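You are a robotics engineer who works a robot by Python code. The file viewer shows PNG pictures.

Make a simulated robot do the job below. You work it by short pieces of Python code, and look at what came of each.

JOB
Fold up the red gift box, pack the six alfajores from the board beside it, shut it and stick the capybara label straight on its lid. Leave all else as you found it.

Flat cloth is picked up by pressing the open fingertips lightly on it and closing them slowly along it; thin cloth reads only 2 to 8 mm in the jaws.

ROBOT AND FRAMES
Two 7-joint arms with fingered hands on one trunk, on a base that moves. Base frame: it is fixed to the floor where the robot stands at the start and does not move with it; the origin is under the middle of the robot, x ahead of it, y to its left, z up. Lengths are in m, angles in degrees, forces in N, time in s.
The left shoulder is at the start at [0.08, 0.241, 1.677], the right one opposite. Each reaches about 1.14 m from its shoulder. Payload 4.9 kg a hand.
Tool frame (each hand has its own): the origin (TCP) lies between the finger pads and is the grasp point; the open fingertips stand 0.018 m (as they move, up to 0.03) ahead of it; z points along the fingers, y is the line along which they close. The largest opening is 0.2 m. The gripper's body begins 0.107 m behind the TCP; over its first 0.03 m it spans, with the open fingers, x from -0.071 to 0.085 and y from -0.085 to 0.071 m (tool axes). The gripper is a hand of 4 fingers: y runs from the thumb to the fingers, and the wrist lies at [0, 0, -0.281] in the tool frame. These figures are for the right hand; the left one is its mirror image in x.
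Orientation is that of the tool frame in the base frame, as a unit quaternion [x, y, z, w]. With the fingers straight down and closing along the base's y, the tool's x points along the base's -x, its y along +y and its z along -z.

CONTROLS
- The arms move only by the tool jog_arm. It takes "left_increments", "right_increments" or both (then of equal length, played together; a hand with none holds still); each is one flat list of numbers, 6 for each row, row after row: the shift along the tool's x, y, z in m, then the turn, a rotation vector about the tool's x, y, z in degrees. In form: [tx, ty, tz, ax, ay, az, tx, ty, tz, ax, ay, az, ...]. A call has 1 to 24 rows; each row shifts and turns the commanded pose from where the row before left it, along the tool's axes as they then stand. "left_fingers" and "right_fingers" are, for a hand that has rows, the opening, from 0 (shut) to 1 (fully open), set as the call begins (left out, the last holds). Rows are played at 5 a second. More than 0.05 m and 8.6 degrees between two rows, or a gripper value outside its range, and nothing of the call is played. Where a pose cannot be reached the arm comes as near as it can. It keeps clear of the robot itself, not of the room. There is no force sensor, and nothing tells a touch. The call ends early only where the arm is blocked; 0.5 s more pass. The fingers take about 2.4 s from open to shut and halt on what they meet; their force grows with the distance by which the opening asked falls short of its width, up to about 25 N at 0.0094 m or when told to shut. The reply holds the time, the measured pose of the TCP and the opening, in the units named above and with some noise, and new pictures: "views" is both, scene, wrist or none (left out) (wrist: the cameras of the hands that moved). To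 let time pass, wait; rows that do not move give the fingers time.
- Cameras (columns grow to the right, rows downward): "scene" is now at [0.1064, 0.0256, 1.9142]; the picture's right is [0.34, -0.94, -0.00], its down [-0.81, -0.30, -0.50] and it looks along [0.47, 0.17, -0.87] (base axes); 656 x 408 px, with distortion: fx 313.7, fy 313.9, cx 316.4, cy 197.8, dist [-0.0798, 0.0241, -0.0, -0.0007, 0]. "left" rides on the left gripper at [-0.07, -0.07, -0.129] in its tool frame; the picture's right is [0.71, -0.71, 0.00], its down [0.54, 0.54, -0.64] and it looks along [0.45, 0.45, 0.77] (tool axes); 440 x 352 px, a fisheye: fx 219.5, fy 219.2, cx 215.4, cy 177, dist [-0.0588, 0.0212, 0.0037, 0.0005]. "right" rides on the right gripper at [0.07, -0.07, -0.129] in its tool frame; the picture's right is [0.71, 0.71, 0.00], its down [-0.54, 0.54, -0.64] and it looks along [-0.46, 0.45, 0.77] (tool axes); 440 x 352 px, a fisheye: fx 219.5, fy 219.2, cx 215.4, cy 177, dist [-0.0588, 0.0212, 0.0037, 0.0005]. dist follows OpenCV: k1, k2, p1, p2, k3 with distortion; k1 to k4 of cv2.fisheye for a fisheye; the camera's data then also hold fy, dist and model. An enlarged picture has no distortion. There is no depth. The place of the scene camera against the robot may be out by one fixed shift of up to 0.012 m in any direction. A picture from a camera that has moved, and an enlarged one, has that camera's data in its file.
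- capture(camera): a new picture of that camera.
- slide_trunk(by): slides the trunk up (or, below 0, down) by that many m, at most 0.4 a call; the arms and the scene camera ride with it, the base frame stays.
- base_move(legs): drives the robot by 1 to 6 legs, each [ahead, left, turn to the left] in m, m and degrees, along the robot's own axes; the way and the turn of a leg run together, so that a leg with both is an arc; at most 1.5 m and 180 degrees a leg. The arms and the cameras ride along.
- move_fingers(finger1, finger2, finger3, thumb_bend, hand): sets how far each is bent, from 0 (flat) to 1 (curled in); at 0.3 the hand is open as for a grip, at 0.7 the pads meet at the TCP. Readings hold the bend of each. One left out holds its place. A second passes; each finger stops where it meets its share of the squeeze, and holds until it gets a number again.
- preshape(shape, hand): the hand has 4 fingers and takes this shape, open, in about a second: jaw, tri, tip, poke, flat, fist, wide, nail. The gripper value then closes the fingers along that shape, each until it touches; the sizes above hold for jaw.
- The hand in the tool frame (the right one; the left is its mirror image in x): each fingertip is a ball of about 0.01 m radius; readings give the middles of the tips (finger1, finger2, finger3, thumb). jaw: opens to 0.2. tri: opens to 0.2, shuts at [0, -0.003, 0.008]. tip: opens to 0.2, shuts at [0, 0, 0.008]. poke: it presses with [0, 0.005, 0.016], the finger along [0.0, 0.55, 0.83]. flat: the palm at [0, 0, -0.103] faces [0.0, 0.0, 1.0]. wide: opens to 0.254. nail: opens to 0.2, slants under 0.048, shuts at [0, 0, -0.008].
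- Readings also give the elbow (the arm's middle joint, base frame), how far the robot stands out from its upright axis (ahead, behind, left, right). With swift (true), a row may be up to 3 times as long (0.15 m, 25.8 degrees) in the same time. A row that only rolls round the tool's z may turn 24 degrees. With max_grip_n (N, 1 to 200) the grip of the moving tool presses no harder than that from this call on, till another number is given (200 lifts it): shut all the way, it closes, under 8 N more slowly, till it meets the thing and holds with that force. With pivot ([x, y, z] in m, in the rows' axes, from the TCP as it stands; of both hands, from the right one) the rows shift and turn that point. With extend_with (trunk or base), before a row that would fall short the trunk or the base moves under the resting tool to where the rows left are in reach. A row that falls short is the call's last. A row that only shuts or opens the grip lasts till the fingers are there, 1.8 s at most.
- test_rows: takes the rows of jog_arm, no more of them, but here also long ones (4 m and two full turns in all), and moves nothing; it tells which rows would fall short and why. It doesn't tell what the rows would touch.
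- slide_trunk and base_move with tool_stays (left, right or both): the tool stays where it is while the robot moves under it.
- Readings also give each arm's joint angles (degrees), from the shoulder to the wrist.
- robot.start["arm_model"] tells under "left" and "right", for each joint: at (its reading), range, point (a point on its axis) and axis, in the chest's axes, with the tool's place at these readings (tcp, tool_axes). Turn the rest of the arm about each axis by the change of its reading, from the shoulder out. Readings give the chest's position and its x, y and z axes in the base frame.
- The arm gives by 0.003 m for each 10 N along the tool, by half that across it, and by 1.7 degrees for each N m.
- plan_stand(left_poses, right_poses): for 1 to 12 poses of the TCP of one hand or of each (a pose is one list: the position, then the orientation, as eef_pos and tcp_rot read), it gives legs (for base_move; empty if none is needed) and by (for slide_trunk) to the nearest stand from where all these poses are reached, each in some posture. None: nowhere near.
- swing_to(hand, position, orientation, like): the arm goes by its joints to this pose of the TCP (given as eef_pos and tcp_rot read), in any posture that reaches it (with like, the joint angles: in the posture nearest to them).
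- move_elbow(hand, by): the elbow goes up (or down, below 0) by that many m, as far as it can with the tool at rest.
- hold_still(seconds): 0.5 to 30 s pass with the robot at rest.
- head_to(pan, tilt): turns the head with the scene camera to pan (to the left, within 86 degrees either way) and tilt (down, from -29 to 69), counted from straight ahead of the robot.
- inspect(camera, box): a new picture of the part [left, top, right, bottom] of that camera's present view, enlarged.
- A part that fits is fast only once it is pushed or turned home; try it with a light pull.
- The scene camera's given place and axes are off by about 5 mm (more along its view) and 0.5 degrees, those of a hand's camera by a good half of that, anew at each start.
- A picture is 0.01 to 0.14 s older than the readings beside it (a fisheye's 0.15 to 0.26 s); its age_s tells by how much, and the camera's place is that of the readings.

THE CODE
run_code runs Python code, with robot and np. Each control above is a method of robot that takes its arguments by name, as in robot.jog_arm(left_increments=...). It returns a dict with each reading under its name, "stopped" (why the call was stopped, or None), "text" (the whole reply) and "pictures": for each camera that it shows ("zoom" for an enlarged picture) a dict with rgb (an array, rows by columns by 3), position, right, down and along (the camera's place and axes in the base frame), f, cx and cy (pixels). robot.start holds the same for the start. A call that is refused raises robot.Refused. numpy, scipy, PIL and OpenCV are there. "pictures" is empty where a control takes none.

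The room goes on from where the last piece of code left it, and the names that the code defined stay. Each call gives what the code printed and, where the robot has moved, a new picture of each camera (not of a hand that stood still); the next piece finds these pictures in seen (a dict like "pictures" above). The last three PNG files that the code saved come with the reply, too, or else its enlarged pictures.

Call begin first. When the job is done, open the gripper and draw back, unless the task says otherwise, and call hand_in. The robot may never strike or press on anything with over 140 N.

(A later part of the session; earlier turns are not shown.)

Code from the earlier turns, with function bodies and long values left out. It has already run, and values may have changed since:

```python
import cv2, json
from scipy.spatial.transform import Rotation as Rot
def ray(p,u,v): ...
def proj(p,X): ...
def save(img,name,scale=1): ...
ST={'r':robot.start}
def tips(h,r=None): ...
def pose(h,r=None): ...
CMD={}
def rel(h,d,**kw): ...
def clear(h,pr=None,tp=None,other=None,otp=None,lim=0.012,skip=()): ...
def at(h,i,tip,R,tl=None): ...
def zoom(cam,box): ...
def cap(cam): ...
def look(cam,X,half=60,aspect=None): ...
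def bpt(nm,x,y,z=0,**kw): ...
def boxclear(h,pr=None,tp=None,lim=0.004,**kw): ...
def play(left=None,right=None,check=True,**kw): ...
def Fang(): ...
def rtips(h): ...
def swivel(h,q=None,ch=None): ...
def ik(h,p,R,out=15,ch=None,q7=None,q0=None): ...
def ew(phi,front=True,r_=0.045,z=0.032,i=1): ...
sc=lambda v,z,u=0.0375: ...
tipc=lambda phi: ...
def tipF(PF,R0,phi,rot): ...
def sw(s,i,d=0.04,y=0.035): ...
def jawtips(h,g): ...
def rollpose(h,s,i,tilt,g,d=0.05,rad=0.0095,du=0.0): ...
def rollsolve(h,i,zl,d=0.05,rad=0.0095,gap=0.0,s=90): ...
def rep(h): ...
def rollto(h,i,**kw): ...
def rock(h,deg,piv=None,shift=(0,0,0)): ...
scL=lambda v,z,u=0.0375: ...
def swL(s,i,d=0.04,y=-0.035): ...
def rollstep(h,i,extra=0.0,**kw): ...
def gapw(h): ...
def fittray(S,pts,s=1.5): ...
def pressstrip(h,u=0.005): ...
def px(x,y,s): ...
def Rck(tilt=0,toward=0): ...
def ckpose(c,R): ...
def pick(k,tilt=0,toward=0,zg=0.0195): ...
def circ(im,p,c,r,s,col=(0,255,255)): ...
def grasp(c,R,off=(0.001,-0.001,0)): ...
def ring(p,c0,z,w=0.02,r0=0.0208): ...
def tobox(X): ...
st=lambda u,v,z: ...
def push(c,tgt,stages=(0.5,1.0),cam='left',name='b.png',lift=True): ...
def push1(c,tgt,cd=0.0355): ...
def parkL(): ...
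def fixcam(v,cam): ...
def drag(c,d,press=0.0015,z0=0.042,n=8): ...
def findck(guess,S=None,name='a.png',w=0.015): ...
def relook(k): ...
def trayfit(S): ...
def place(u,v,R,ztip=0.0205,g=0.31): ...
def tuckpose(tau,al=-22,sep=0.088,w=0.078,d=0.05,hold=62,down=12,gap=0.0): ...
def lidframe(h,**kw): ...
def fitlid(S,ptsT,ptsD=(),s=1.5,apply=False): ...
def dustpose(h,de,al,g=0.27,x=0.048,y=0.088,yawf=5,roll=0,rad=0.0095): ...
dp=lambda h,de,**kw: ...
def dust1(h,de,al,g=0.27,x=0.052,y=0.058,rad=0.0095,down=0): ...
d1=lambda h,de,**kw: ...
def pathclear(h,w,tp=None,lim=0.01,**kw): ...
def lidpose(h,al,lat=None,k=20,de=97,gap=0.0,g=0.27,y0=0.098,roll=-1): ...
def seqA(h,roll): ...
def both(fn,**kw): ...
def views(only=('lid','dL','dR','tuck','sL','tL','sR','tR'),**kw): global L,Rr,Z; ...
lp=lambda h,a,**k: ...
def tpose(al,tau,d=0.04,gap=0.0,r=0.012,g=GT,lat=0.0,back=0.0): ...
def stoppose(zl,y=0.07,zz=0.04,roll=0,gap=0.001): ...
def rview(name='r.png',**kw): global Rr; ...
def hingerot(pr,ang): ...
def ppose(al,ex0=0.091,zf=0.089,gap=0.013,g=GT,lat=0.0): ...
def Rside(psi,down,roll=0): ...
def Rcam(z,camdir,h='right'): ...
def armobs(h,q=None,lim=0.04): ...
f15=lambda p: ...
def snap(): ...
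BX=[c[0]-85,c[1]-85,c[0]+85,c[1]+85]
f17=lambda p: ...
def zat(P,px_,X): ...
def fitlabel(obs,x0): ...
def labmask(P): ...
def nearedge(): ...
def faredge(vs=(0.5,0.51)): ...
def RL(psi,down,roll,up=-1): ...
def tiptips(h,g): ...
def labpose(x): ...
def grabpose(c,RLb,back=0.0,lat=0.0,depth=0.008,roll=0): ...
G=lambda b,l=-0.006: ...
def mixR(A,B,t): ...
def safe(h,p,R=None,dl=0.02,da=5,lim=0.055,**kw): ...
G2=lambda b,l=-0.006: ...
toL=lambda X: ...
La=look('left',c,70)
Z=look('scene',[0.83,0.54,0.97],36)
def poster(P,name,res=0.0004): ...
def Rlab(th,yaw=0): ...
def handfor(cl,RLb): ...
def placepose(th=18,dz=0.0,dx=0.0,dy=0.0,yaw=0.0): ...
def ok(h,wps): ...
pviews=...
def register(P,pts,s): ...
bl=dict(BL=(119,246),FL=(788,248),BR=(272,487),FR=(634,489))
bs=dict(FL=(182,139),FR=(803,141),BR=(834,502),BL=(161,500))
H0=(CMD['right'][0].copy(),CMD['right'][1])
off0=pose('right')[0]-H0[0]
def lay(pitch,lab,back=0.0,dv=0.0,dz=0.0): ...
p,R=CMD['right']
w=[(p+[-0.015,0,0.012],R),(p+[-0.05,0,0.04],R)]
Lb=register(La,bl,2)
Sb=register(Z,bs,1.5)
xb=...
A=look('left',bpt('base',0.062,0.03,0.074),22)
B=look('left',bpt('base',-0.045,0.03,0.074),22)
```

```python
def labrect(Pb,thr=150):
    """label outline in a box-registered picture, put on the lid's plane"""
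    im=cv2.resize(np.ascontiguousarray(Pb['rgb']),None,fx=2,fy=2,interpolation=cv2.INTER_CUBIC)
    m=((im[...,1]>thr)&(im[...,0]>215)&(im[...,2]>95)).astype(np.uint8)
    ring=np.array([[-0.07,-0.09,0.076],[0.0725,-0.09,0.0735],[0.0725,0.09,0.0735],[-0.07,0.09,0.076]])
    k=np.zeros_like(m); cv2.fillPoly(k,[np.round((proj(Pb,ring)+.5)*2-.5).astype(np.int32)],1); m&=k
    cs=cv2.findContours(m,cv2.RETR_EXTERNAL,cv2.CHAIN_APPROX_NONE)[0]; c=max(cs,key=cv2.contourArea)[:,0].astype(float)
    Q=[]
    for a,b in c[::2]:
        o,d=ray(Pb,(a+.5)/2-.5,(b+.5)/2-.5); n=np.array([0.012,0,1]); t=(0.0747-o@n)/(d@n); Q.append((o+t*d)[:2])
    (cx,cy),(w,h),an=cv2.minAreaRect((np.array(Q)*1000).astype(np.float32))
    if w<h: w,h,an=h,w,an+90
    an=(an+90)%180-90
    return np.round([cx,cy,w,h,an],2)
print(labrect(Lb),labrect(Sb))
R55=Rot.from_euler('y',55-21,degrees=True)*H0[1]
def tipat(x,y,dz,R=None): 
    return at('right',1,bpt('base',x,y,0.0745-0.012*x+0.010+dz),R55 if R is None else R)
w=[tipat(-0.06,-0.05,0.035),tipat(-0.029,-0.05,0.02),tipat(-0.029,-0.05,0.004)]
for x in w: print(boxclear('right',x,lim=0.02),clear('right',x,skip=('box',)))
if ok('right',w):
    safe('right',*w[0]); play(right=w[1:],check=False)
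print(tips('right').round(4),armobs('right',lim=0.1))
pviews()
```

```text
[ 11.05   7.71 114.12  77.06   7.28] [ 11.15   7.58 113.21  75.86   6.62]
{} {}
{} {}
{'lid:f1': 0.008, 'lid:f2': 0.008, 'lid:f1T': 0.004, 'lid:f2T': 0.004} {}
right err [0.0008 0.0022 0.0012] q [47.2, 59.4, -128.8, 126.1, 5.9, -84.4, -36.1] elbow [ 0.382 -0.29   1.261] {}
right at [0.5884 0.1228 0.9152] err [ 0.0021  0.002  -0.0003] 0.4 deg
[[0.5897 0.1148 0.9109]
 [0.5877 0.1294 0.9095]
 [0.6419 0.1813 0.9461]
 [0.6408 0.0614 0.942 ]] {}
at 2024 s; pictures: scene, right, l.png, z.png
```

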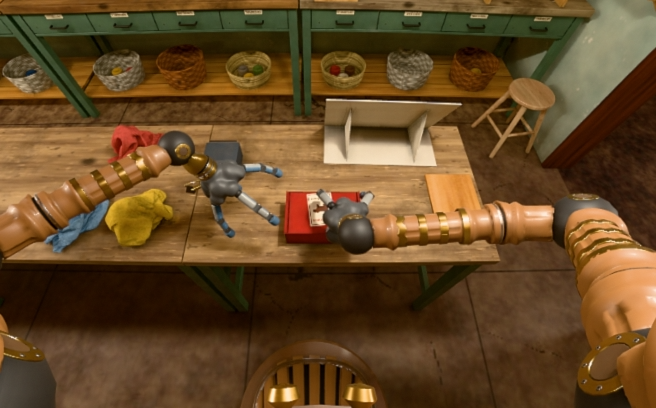

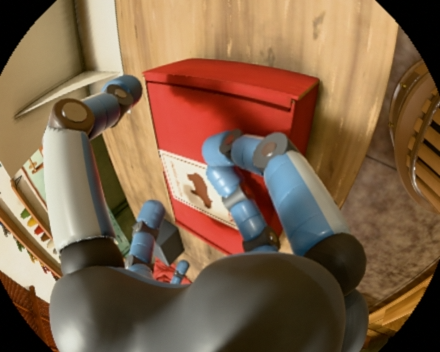

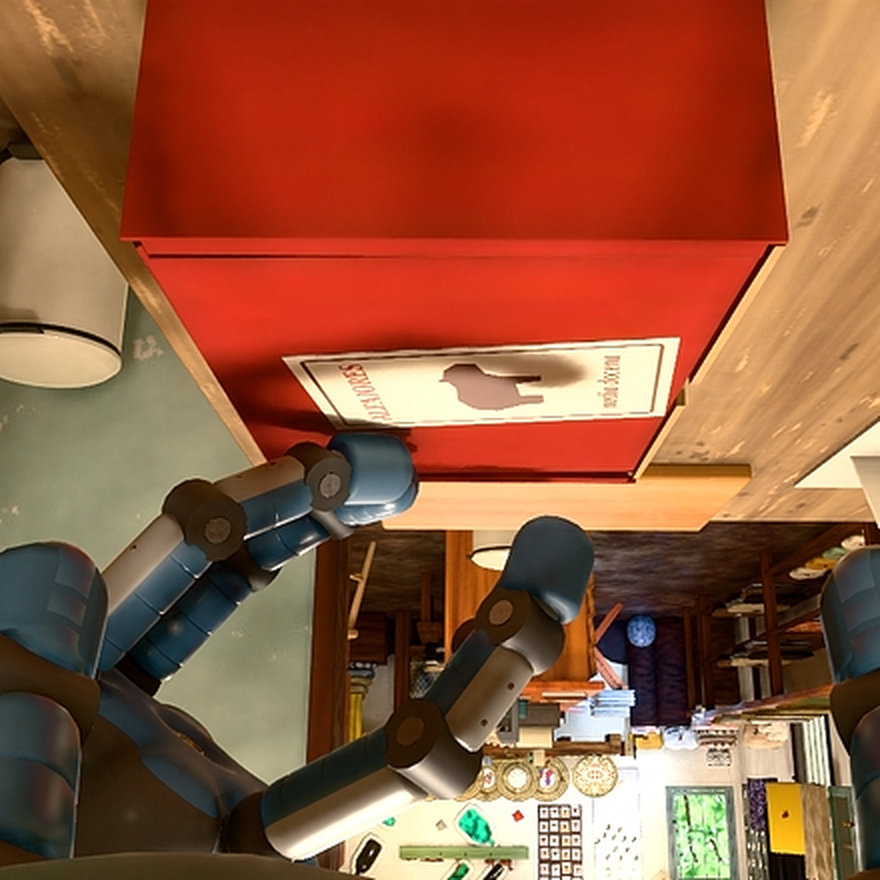

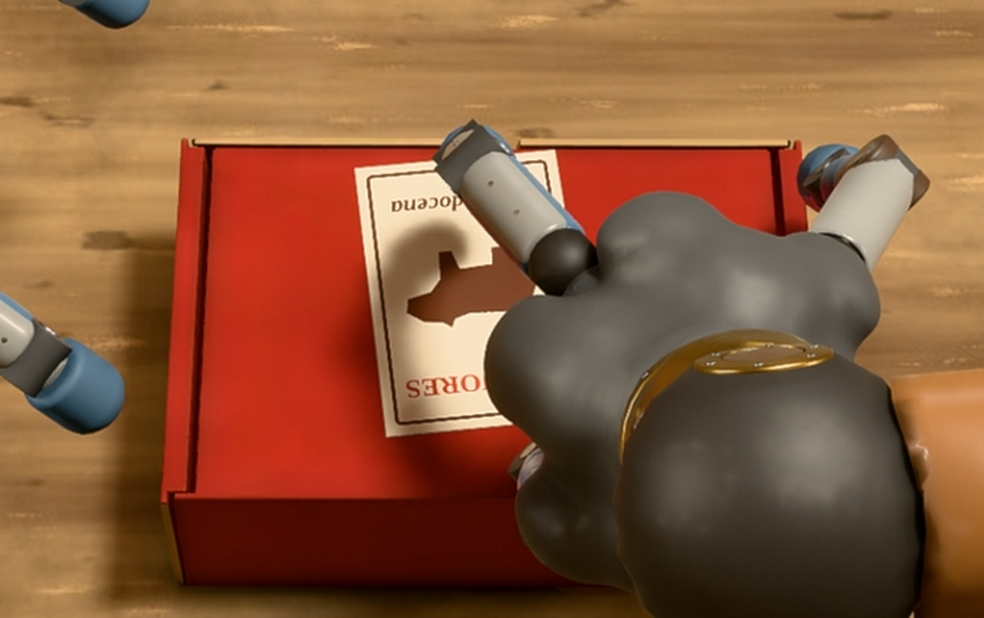

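```python
def strip():
    A=zoom('left',BX); return A
S=cap('left'); c=proj(S,bpt('base',0.02,-0.03,0.078))[0]; BX=[c[0]-45,c[1]-18,c[0]+45,c[1]+18]
ims=[strip()['rgb']]; print(ims[0].shape)
for i in range(3):
    rel('right',[0,0,-0.001],check=False,quiet=True); ims.append(strip()['rgb']); print(tips('right')[:2].round(4).tolist(),ST['r']['right_bend'])
save(np.vstack(ims),'a.png',2)
```

```text
(440, 440, 3)
[[0.5902, 0.1141, 0.9084], [0.5882, 0.1288, 0.907]] [0.72, 0.72, 0.4, 0.41]
[[0.5896, 0.1151, 0.9079], [0.5877, 0.1297, 0.9065]] [0.72, 0.72, 0.4, 0.41]
[[0.5885, 0.1123, 0.9081], [0.5865, 0.1269, 0.9067]] [0.72, 0.72, 0.4, 0.41]
at 2025 s; pictures: scene, right
```

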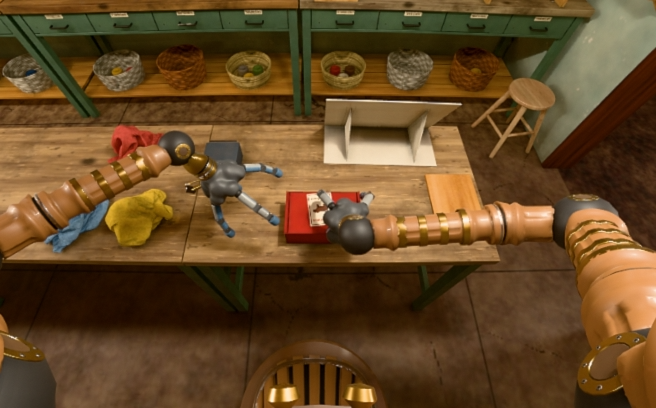

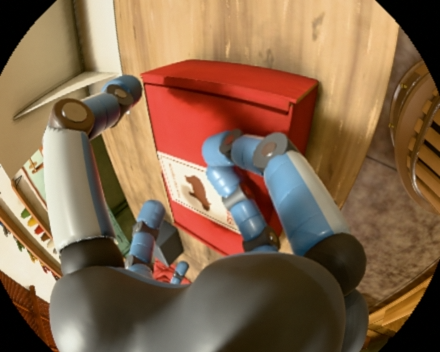

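```python
g=np.vstack([np.hstack([i[110:330] for i in ims[:2]]),np.hstack([i[110:330] for i in ims[2:4]])]); save(g,'a.png',1.5)
def lidshift(a,b,roi):
    f=lambda im: im[roi[1]:roi[3],roi[0]:roi[2],1].astype(np.float32)
    return np.round(cv2.phaseCorrelate(f(a),f(b))[0],2)
for im in ims[1:]: print(lidshift(ims[0],im,(280,130,430,230)))
```

```text
[ 0.35 -0.1 ]
[ 0.53 -0.22]
[ 0.58 -0.15]
at 2025 s; pictures: a.png
```

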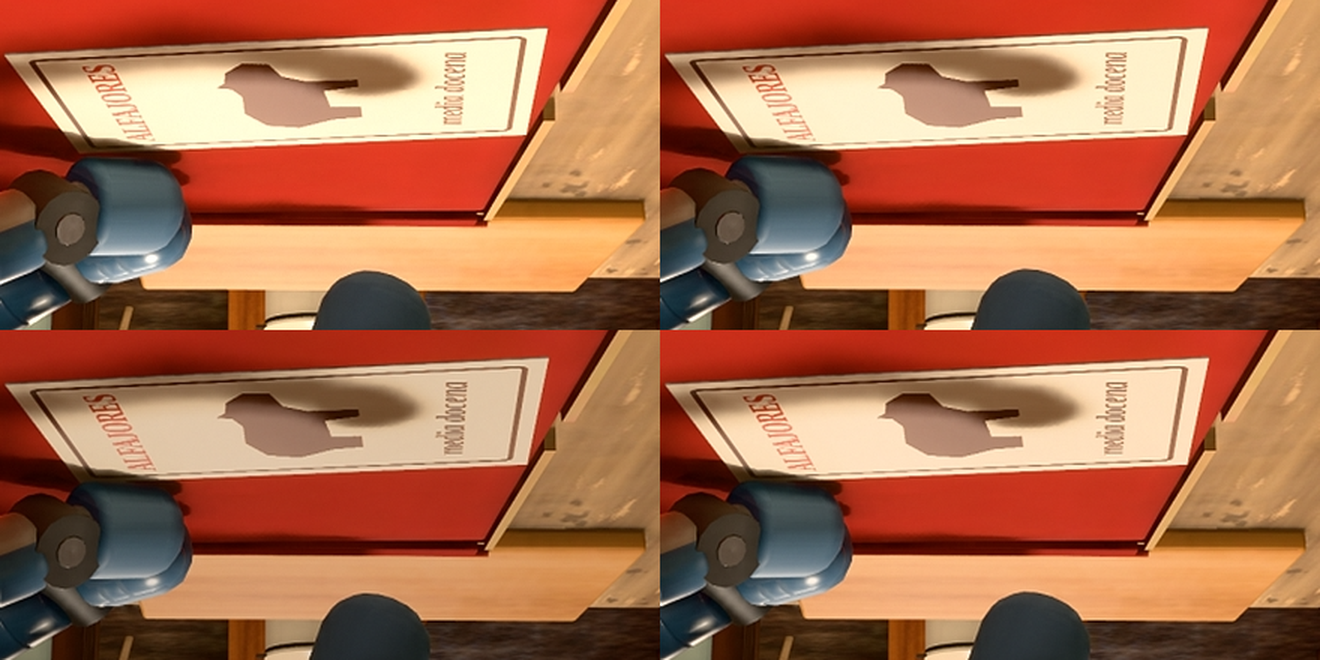

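```python
ims=[strip()['rgb']]
for i in range(3):
    rel('right',[0,0,-0.0007],check=False,quiet=True); ims.append(strip()['rgb']); s=lidshift(ims[0],ims[-1],(280,130,430,230))
    print(tips('right')[:2].round(4).tolist(),ST['r']['right_bend'],s,(pose('right')[0]-CMD['right'][0]).round(4))
    if s[1]<-1.0: break
while len(ims)<4: ims.append(ims[-1])
g=np.vstack([np.hstack([i[110:330] for i in ims[:2]]),np.hstack([i[110:330] for i in ims[2:4]])]); save(g,'a.png',1.5)
```

```text
[[0.5881, 0.1124, 0.9056], [0.5861, 0.1271, 0.9042]] [0.72, 0.72, 0.4, 0.41] [-0.02  0.02] [ 0.0005 -0.0004 -0.0019]
[[0.5888, 0.1119, 0.9065], [0.5861, 0.1273, 0.9056]] [0.72, 0.72, 0.4, 0.41] [-0.08 -0.01] [ 0.0003 -0.0006 -0.0017]
[[0.5908, 0.1132, 0.9082], [0.5882, 0.1286, 0.9073]] [0.72, 0.72, 0.4, 0.41] [0.06 0.01] [0.0023 0.0007 0.0007]
at 2027 s; pictures: scene, a.png
```

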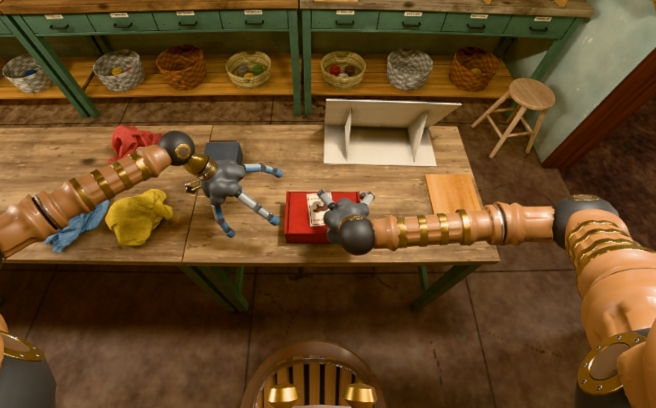

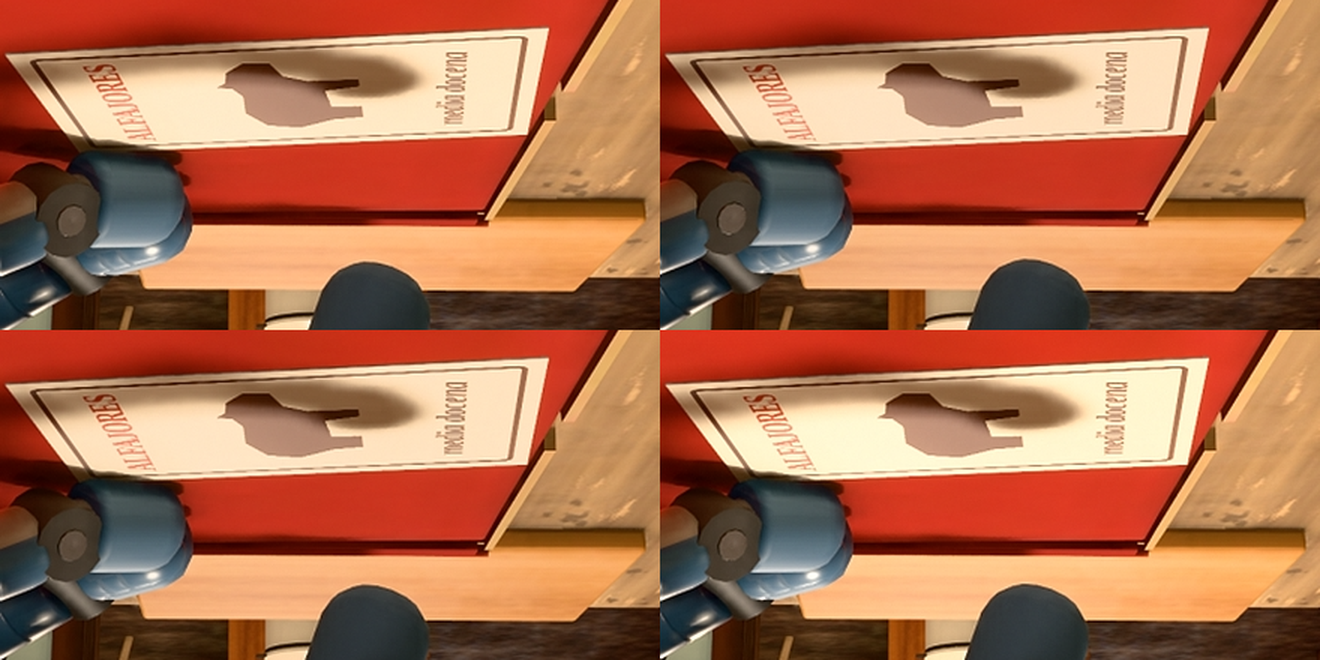

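```python
ims=[strip()['rgb']]
print(np.array(ST['r']['right_fingertips'][:2]))
for i in range(3):
    rel('right',[0,0.003,0.0002 if i<2 else 0],check=False,quiet=True); ims.append(strip()['rgb'])
    s=lidshift(ims[0],ims[-1],(280,130,430,230)); s2=lidshift(ims[0],ims[-1],(0,130,130,190))
    print(tips('right')[:2].round(4).tolist(),ST['r']['right_fingertips'][1],s,s2,(pose('right')[0]-CMD['right'][0]).round(4))
    if abs(s2[1])>1.5: break
while len(ims)<4: ims.append(ims[-1])
g=np.vstack([np.hstack([i[110:330] for i in ims[:2]]),np.hstack([i[110:330] for i in ims[2:4]])]); save(g,'a.png',1.5)
pviews()
```

```text
[[ 0.0058 -0.0062  0.0034]
 [-0.0029  0.0069  0.0029]]
[[0.5895, 0.1145, 0.9066], [0.5884, 0.1296, 0.9067]] [-0.0027, 0.0056, 0.0028] [ 0.06 -0.06] [ 0.53 -0.1 ] [ 0.002  -0.0002 -0.0006]
[[0.5887, 0.1178, 0.9057], [0.5876, 0.1329, 0.9058]] [-0.0027, 0.0056, 0.0028] [ 0.17 -0.16] [ 0.54 -0.24] [ 0.0012  0.0001 -0.0017]
[[0.5891, 0.1215, 0.9061], [0.588, 0.1366, 0.9062]] [-0.0027, 0.0056, 0.0028] [ 0.03 -0.06] [ 0.45 -0.13] [ 0.0016  0.0008 -0.0013]
at 2028 s; pictures: scene, right, a.png, l.png, z.png
```

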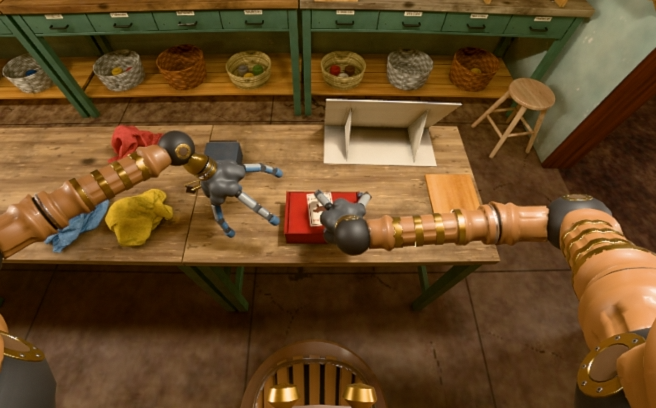

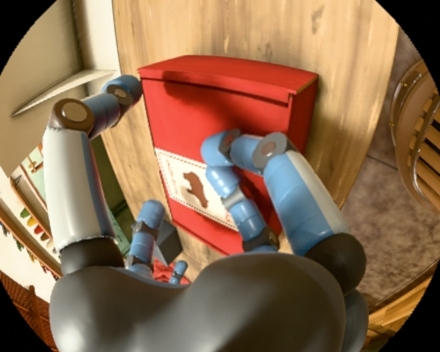

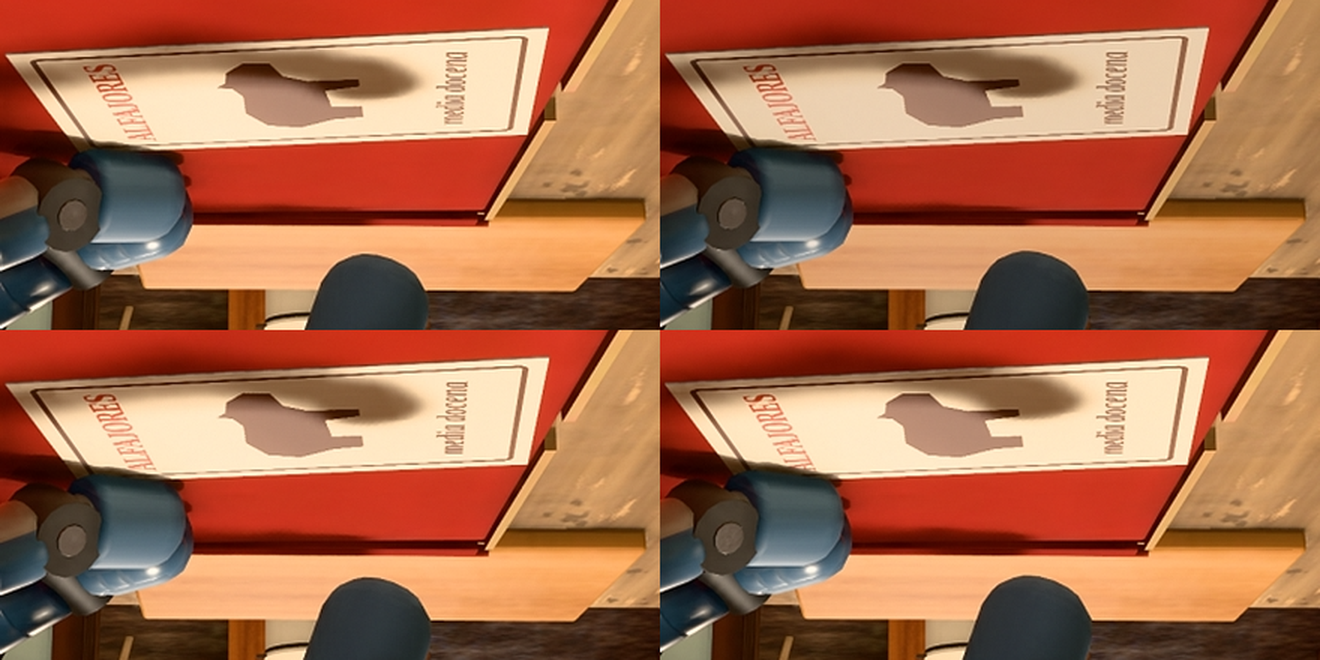

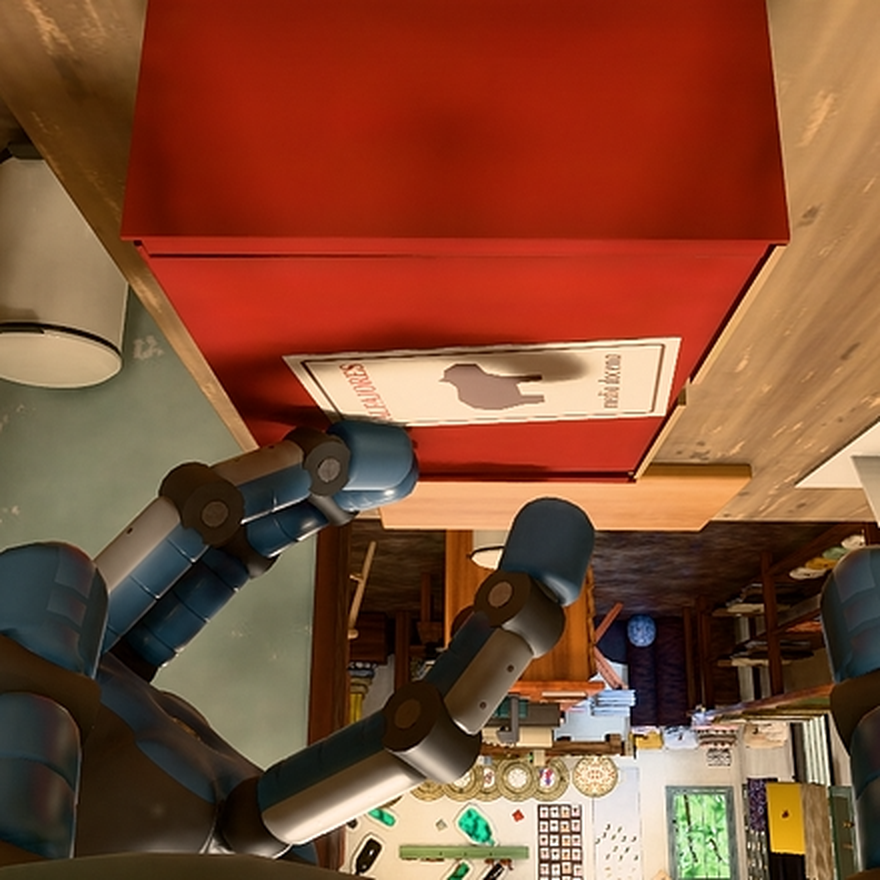

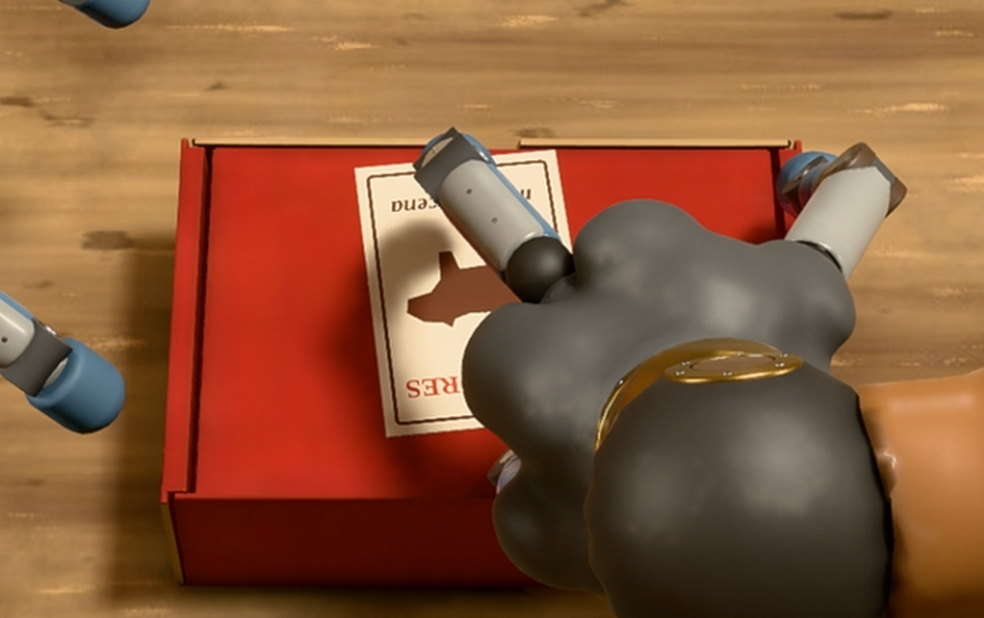

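```python
ims=[strip()['rgb']]
for i in range(3):
    rel('right',[0,0.0025,0],check=False,quiet=True); ims.append(strip()['rgb'])
    s=lidshift(ims[0],ims[-1],(280,130,430,230)); s2=lidshift(ims[0],ims[-1],(0,130,130,190))
    print(tips('right')[:2].round(4).tolist(),ST['r']['right_fingertips'][1],s,s2,(pose('right')[0]-CMD['right'][0]).round(4))
    if abs(s2[1])>1.5: break
while len(ims)<4: ims.append(ims[-1])
g=np.vstack([np.hstack([i[110:330] for i in ims[:2]]),np.hstack([i[110:330] for i in ims[2:4]])]); save(g,'a.png',1.5)
pviews()
```

```text
[[0.5892, 0.1238, 0.9069], [0.5881, 0.139, 0.907]] [-0.0027, 0.0056, 0.0028] [ 0.09 -0.1 ] [ 0.62 -0.15] [ 0.0017  0.0006 -0.0005]
[[0.5889, 0.1266, 0.9057], [0.5877, 0.1417, 0.9057]] [-0.0027, 0.0056, 0.0028] [-0.02  0.  ] [ 0.55 -0.1 ] [ 0.0014  0.0009 -0.0018]
[[0.5891, 0.1299, 0.9063], [0.5879, 0.145, 0.9064]] [-0.0027, 0.0056, 0.0028] [ 0.26 -0.67] [ 0.43 -0.19] [ 0.0015  0.0017 -0.0011]
at 2030 s; pictures: scene, right, a.png, l.png, z.png
```

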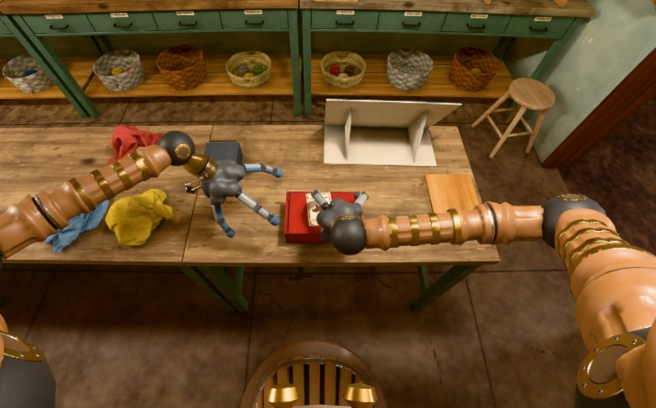

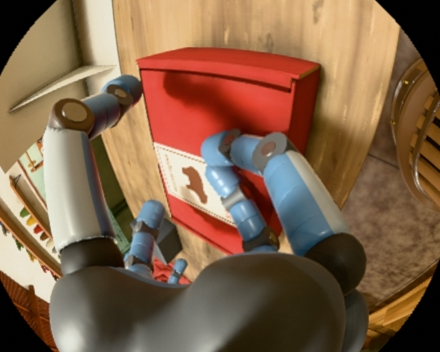

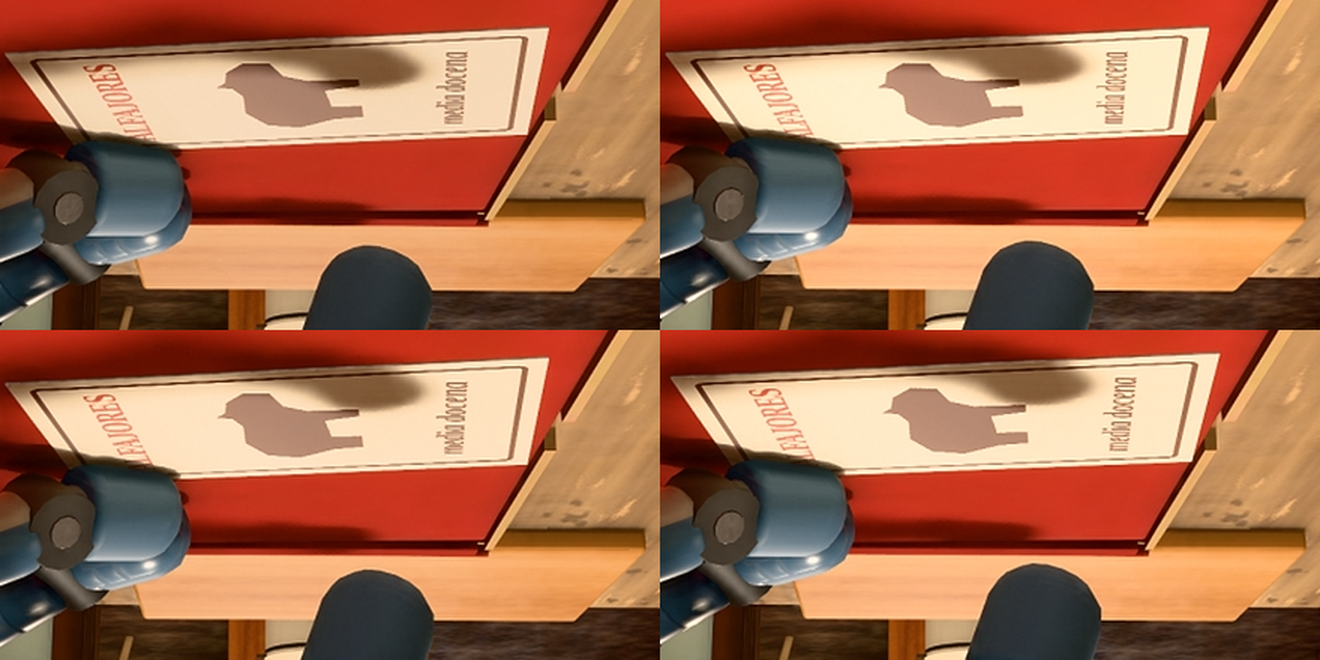

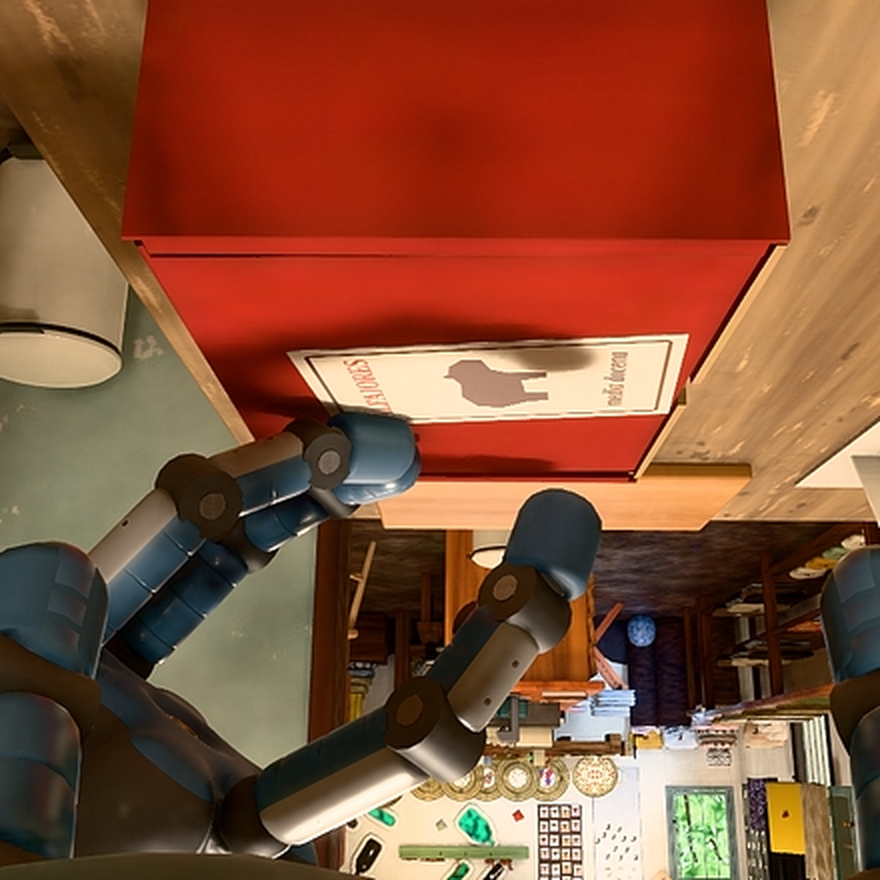

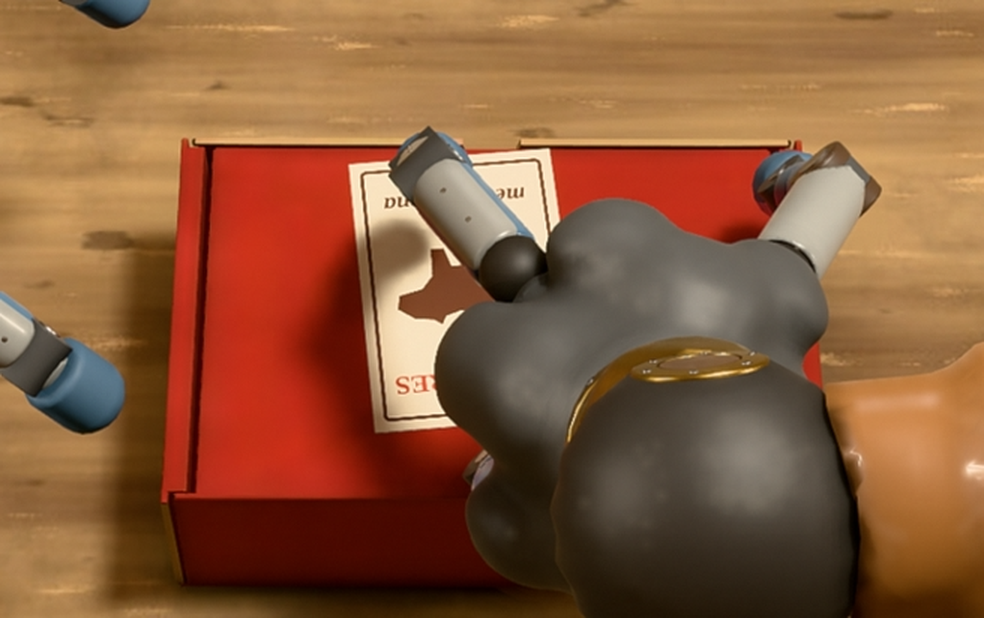

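```python
bl2={k:(v[0]+1.5,v[1]-7) for k,v in bl.items()}
def lab_now(show_=False):
    """label's left edge from the scene picture: yaw, far-left and near-left corners (mm, box frame)"""
    global Z
    Z=look('scene',[0.615,0.18,0.9],36); import io,contextlib
    with contextlib.redirect_stdout(io.StringIO()): Pb=register(Z,bs,1.5)
    im=cv2.resize(np.ascontiguousarray(Z['rgb']),None,fx=3,fy=3,interpolation=cv2.INTER_CUBIC).astype(float)
    m=((im[...,1]/(im[...,0]+1)>0.62)&(im[...,0]>120)&(im[...,2]/(im[...,0]+1)<0.9)).astype(np.uint8)
    ring=np.array([[-0.07,0.025,0.076],[0.072,0.025,0.0735],[0.072,0.085,0.0735],[-0.07,0.085,0.076]])
    k=np.zeros_like(m); cv2.fillPoly(k,[np.round((proj(Pb,ring)+.5)*3-.5).astype(np.int32)],1); m&=k
    cs=cv2.findContours(m,cv2.RETR_EXTERNAL,cv2.CHAIN_APPROX_NONE)[0]; c=max(cs,key=cv2.contourArea)[:,0].astype(float)
    Q=[]
    for a,b in c:
        o,d=ray(Pb,(a+.5)/3-.5,(b+.5)/3-.5); n=np.array([0.012,0,1]); t=(0.0747-o@n)/(d@n); Q.append((o+t*d)[:2])
    Q=np.array(Q)*1000
    f=Q[(Q@[1,1]).argmax()]; n_=Q[(Q@[-1,1]).argmax()]; e=(f-n_)/np.linalg.norm(f-n_); nn=np.array([-e[1],e[0]])
    s=(Q-n_)@e; sel=(np.abs((Q-n_)@nn)<1.5)&(s>8)&(s<105); pf=np.polyfit(Q[sel,0],Q[sel,1],1); yaw=np.degrees(np.arctan(pf[0]))
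    cen=(f+n_)/2-38*nn
    print('yaw %.1f'%yaw,'farL',f.round(1),'nearL',n_.round(1),'len %.1f'%np.linalg.norm(f-n_),'centre',cen.round(1))
    return yaw,cen
lab_now()
for i in range(2):
    rel('right',[-0.0005,0.0015,0],check=False,quiet=True); print(tips('right')[1].round(4)); lab_now()
pviews()
```

```text
yaw 5.8 farL [64.4 53.9] nearL [-47.3  42.4] len 112.4 centre [12.4 10.3]
[0.589  0.1436 0.9079]
yaw 5.7 farL [64.4 54.1] nearL [-47.1  42.9] len 112.1 centre [12.4 10.7]
[0.5881 0.1472 0.9059]
yaw 5.3 farL [64.4 54.8] nearL [-47.5  44.3] len 112.5 centre [12.  11.7]
at 2031 s; pictures: scene, l.png, z.png
```

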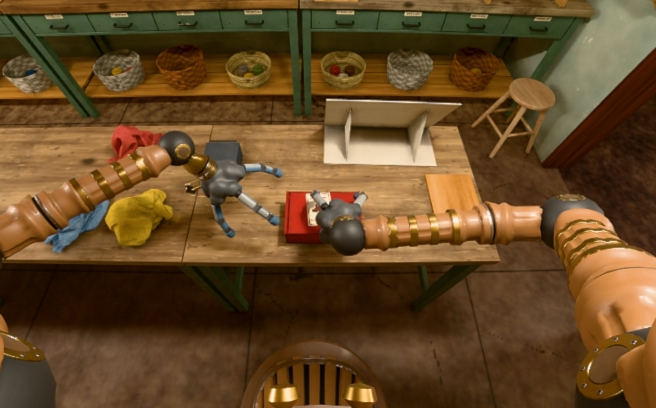

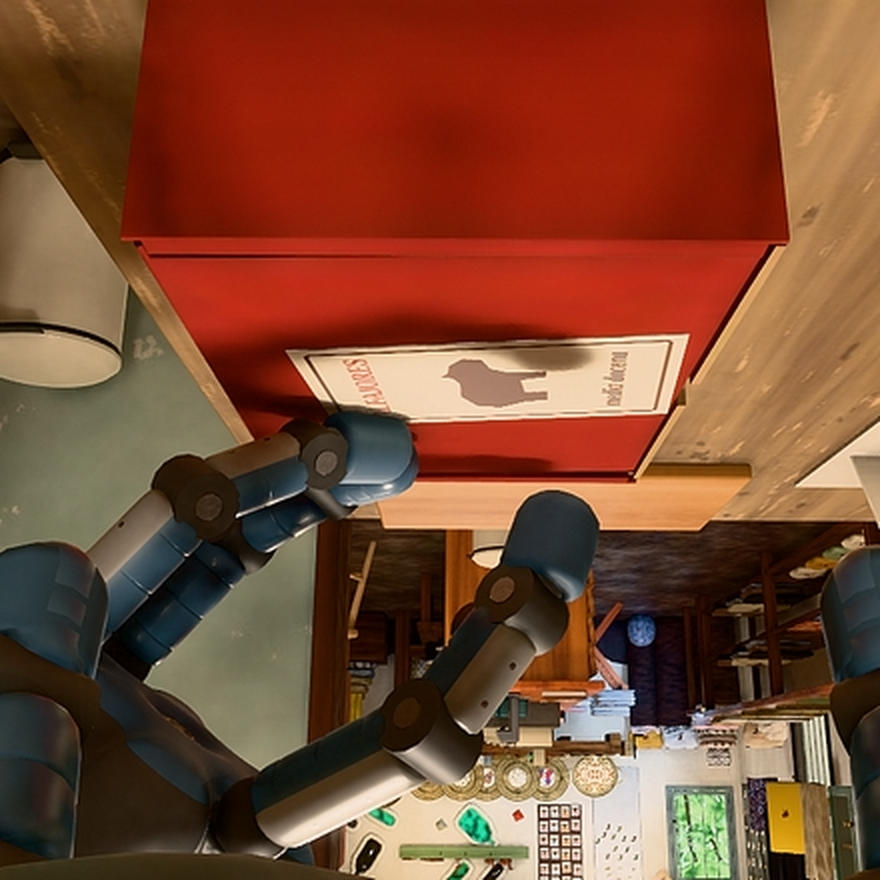

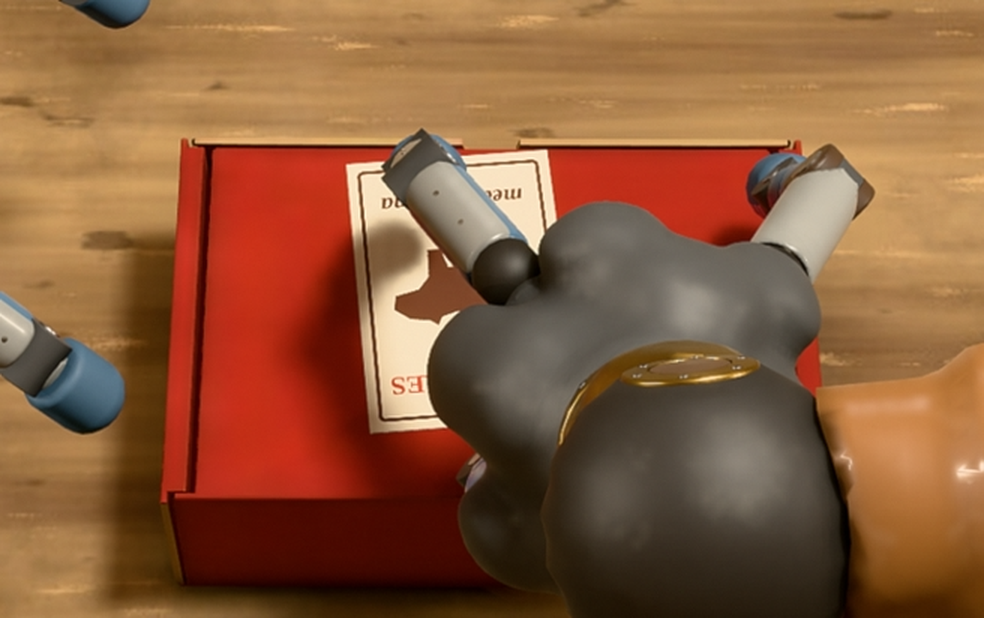

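```python
for i in range(4):
    rel('right',[-0.002,0.0013,0],check=False,quiet=True); print(tips('right')[1].round(4),ST['r']['right_fingertips'][1]); y_,c_=lab_now()
    if y_<0.6: break
pviews()
```

```text
[0.5853 0.1477 0.9077] [-0.0027, 0.0056, 0.0028]
yaw 5.3 farL [64.4 55. ] nearL [-47.7  44.3] len 112.7 centre [11.9 11.8]
[0.5836 0.1504 0.9066] [-0.0027, 0.0056, 0.0028]
yaw 5.3 farL [64.4 54.8] nearL [-47.7  44.2] len 112.7 centre [11.9 11.7]
[0.5814 0.151  0.9059] [-0.0027, 0.0056, 0.0028]
yaw 5.3 farL [64.4 54.8] nearL [-47.7  44.3] len 112.7 centre [11.9 11.7]
[0.5784 0.1523 0.9072] [-0.0027, 0.0056, 0.0028]
yaw 5.3 farL [64.4 54.8] nearL [-47.7  44.3] len 112.7 centre [11.9 11.7]
at 2033 s; pictures: scene, right, l.png, z.png
```

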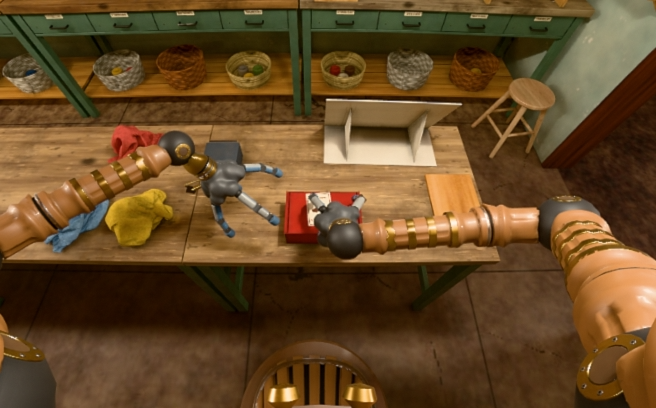

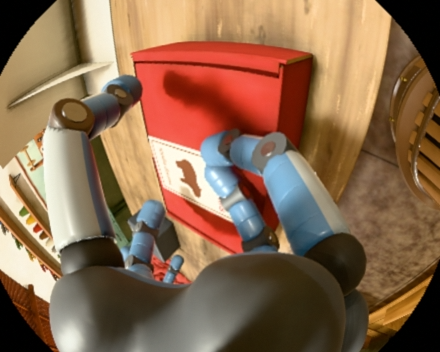

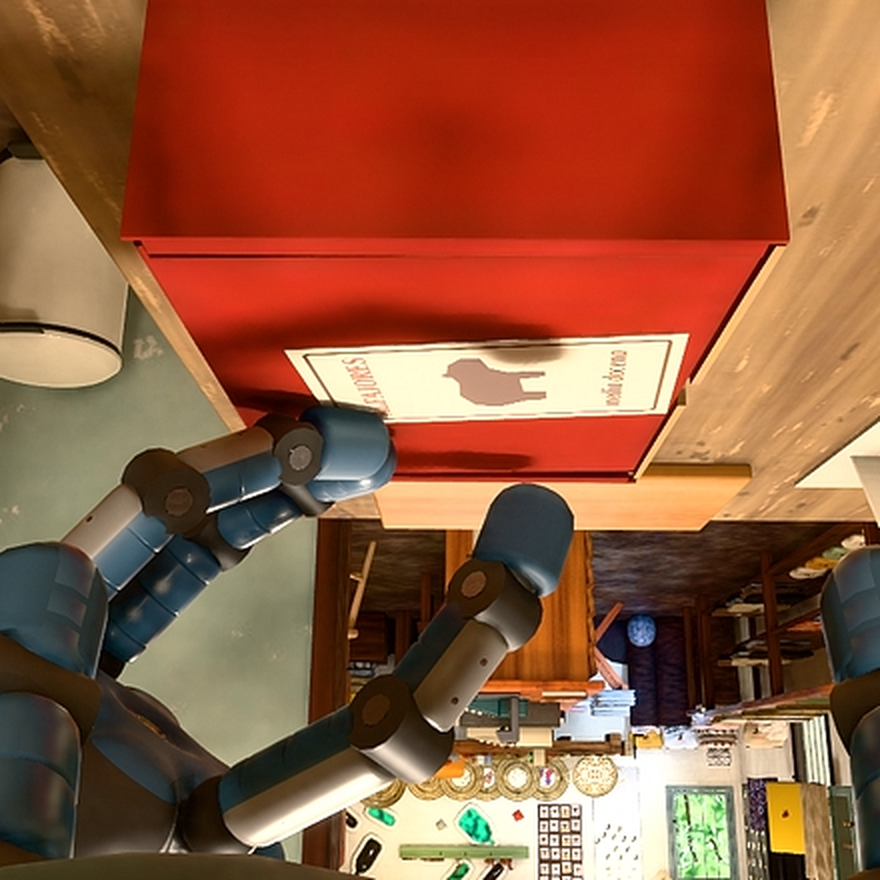

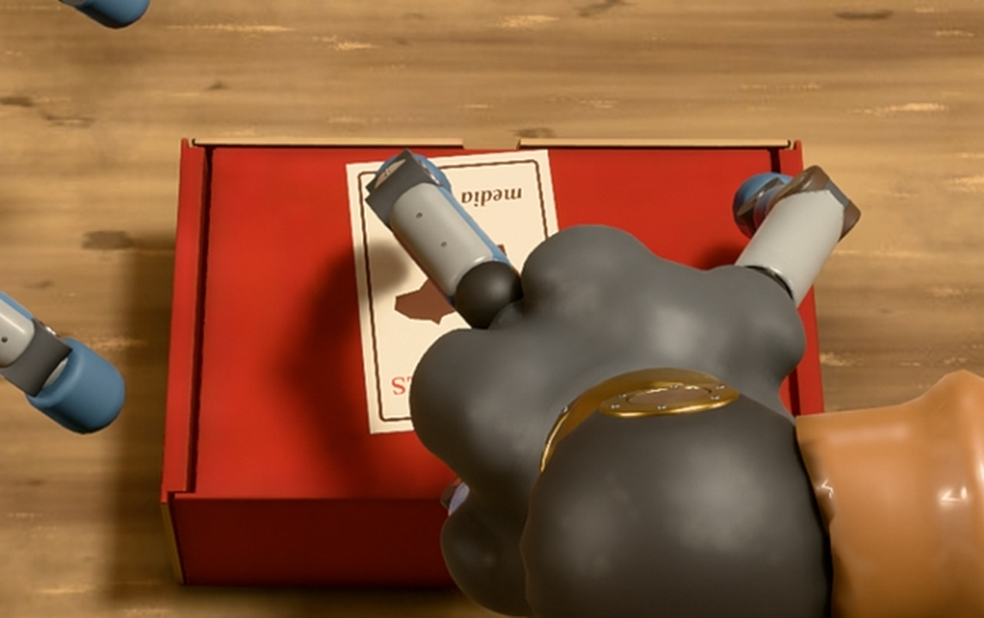

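```python
p,R=CMD['right']; p=p.copy()
play(right=[(p+[0,0,0.005],R),(p+[0,-0.013,0.005],R),(p+[0,-0.013,0.001],R),(p+[0,-0.013,-0.001],R)],check=False,quiet=True)
print(tips('right')[:2].round(4).tolist(),ST['r']['right_fingertips'][:2],(pose('right')[0]-CMD['right'][0]).round(4)); lab_now()
ims=[strip()['rgb']]
p=CMD['right'][0].copy()
play(right=[(p+[0,0.002*i,0],R) for i in range(1,7)],check=False,quiet=True)
print(tips('right')[:2].round(4).tolist(),ST['r']['right_fingertips'][:2],(pose('right')[0]-CMD['right'][0]).round(4)); lab_now()
ims.append(strip()['rgb']); save(np.hstack([i[110:330] for i in ims]),'a.png',1.5)
pviews()
```

```text
[[0.5811, 0.1244, 0.908], [0.579, 0.1386, 0.9075]] [[0.0057, -0.0061, 0.0033], [-0.0027, 0.0056, 0.0028]] [0.0016 0.0001 0.001 ]
yaw 5.5 farL [64.4 54.8] nearL [-47.7  44.2] len 112.7 centre [11.9 11.7]
[[0.5832, 0.136, 0.9067], [0.5804, 0.1511, 0.9068]] [[0.0056, -0.0076, 0.0037], [-0.0032, 0.0049, 0.0023]] [ 0.0026  0.0007 -0.0006]
yaw 5.0 farL [65.1 56.5] nearL [-47.4  46.8] len 112.9 centre [12.1 13.8]
at 2035 s; pictures: scene, a.png, l.png, z.png
```

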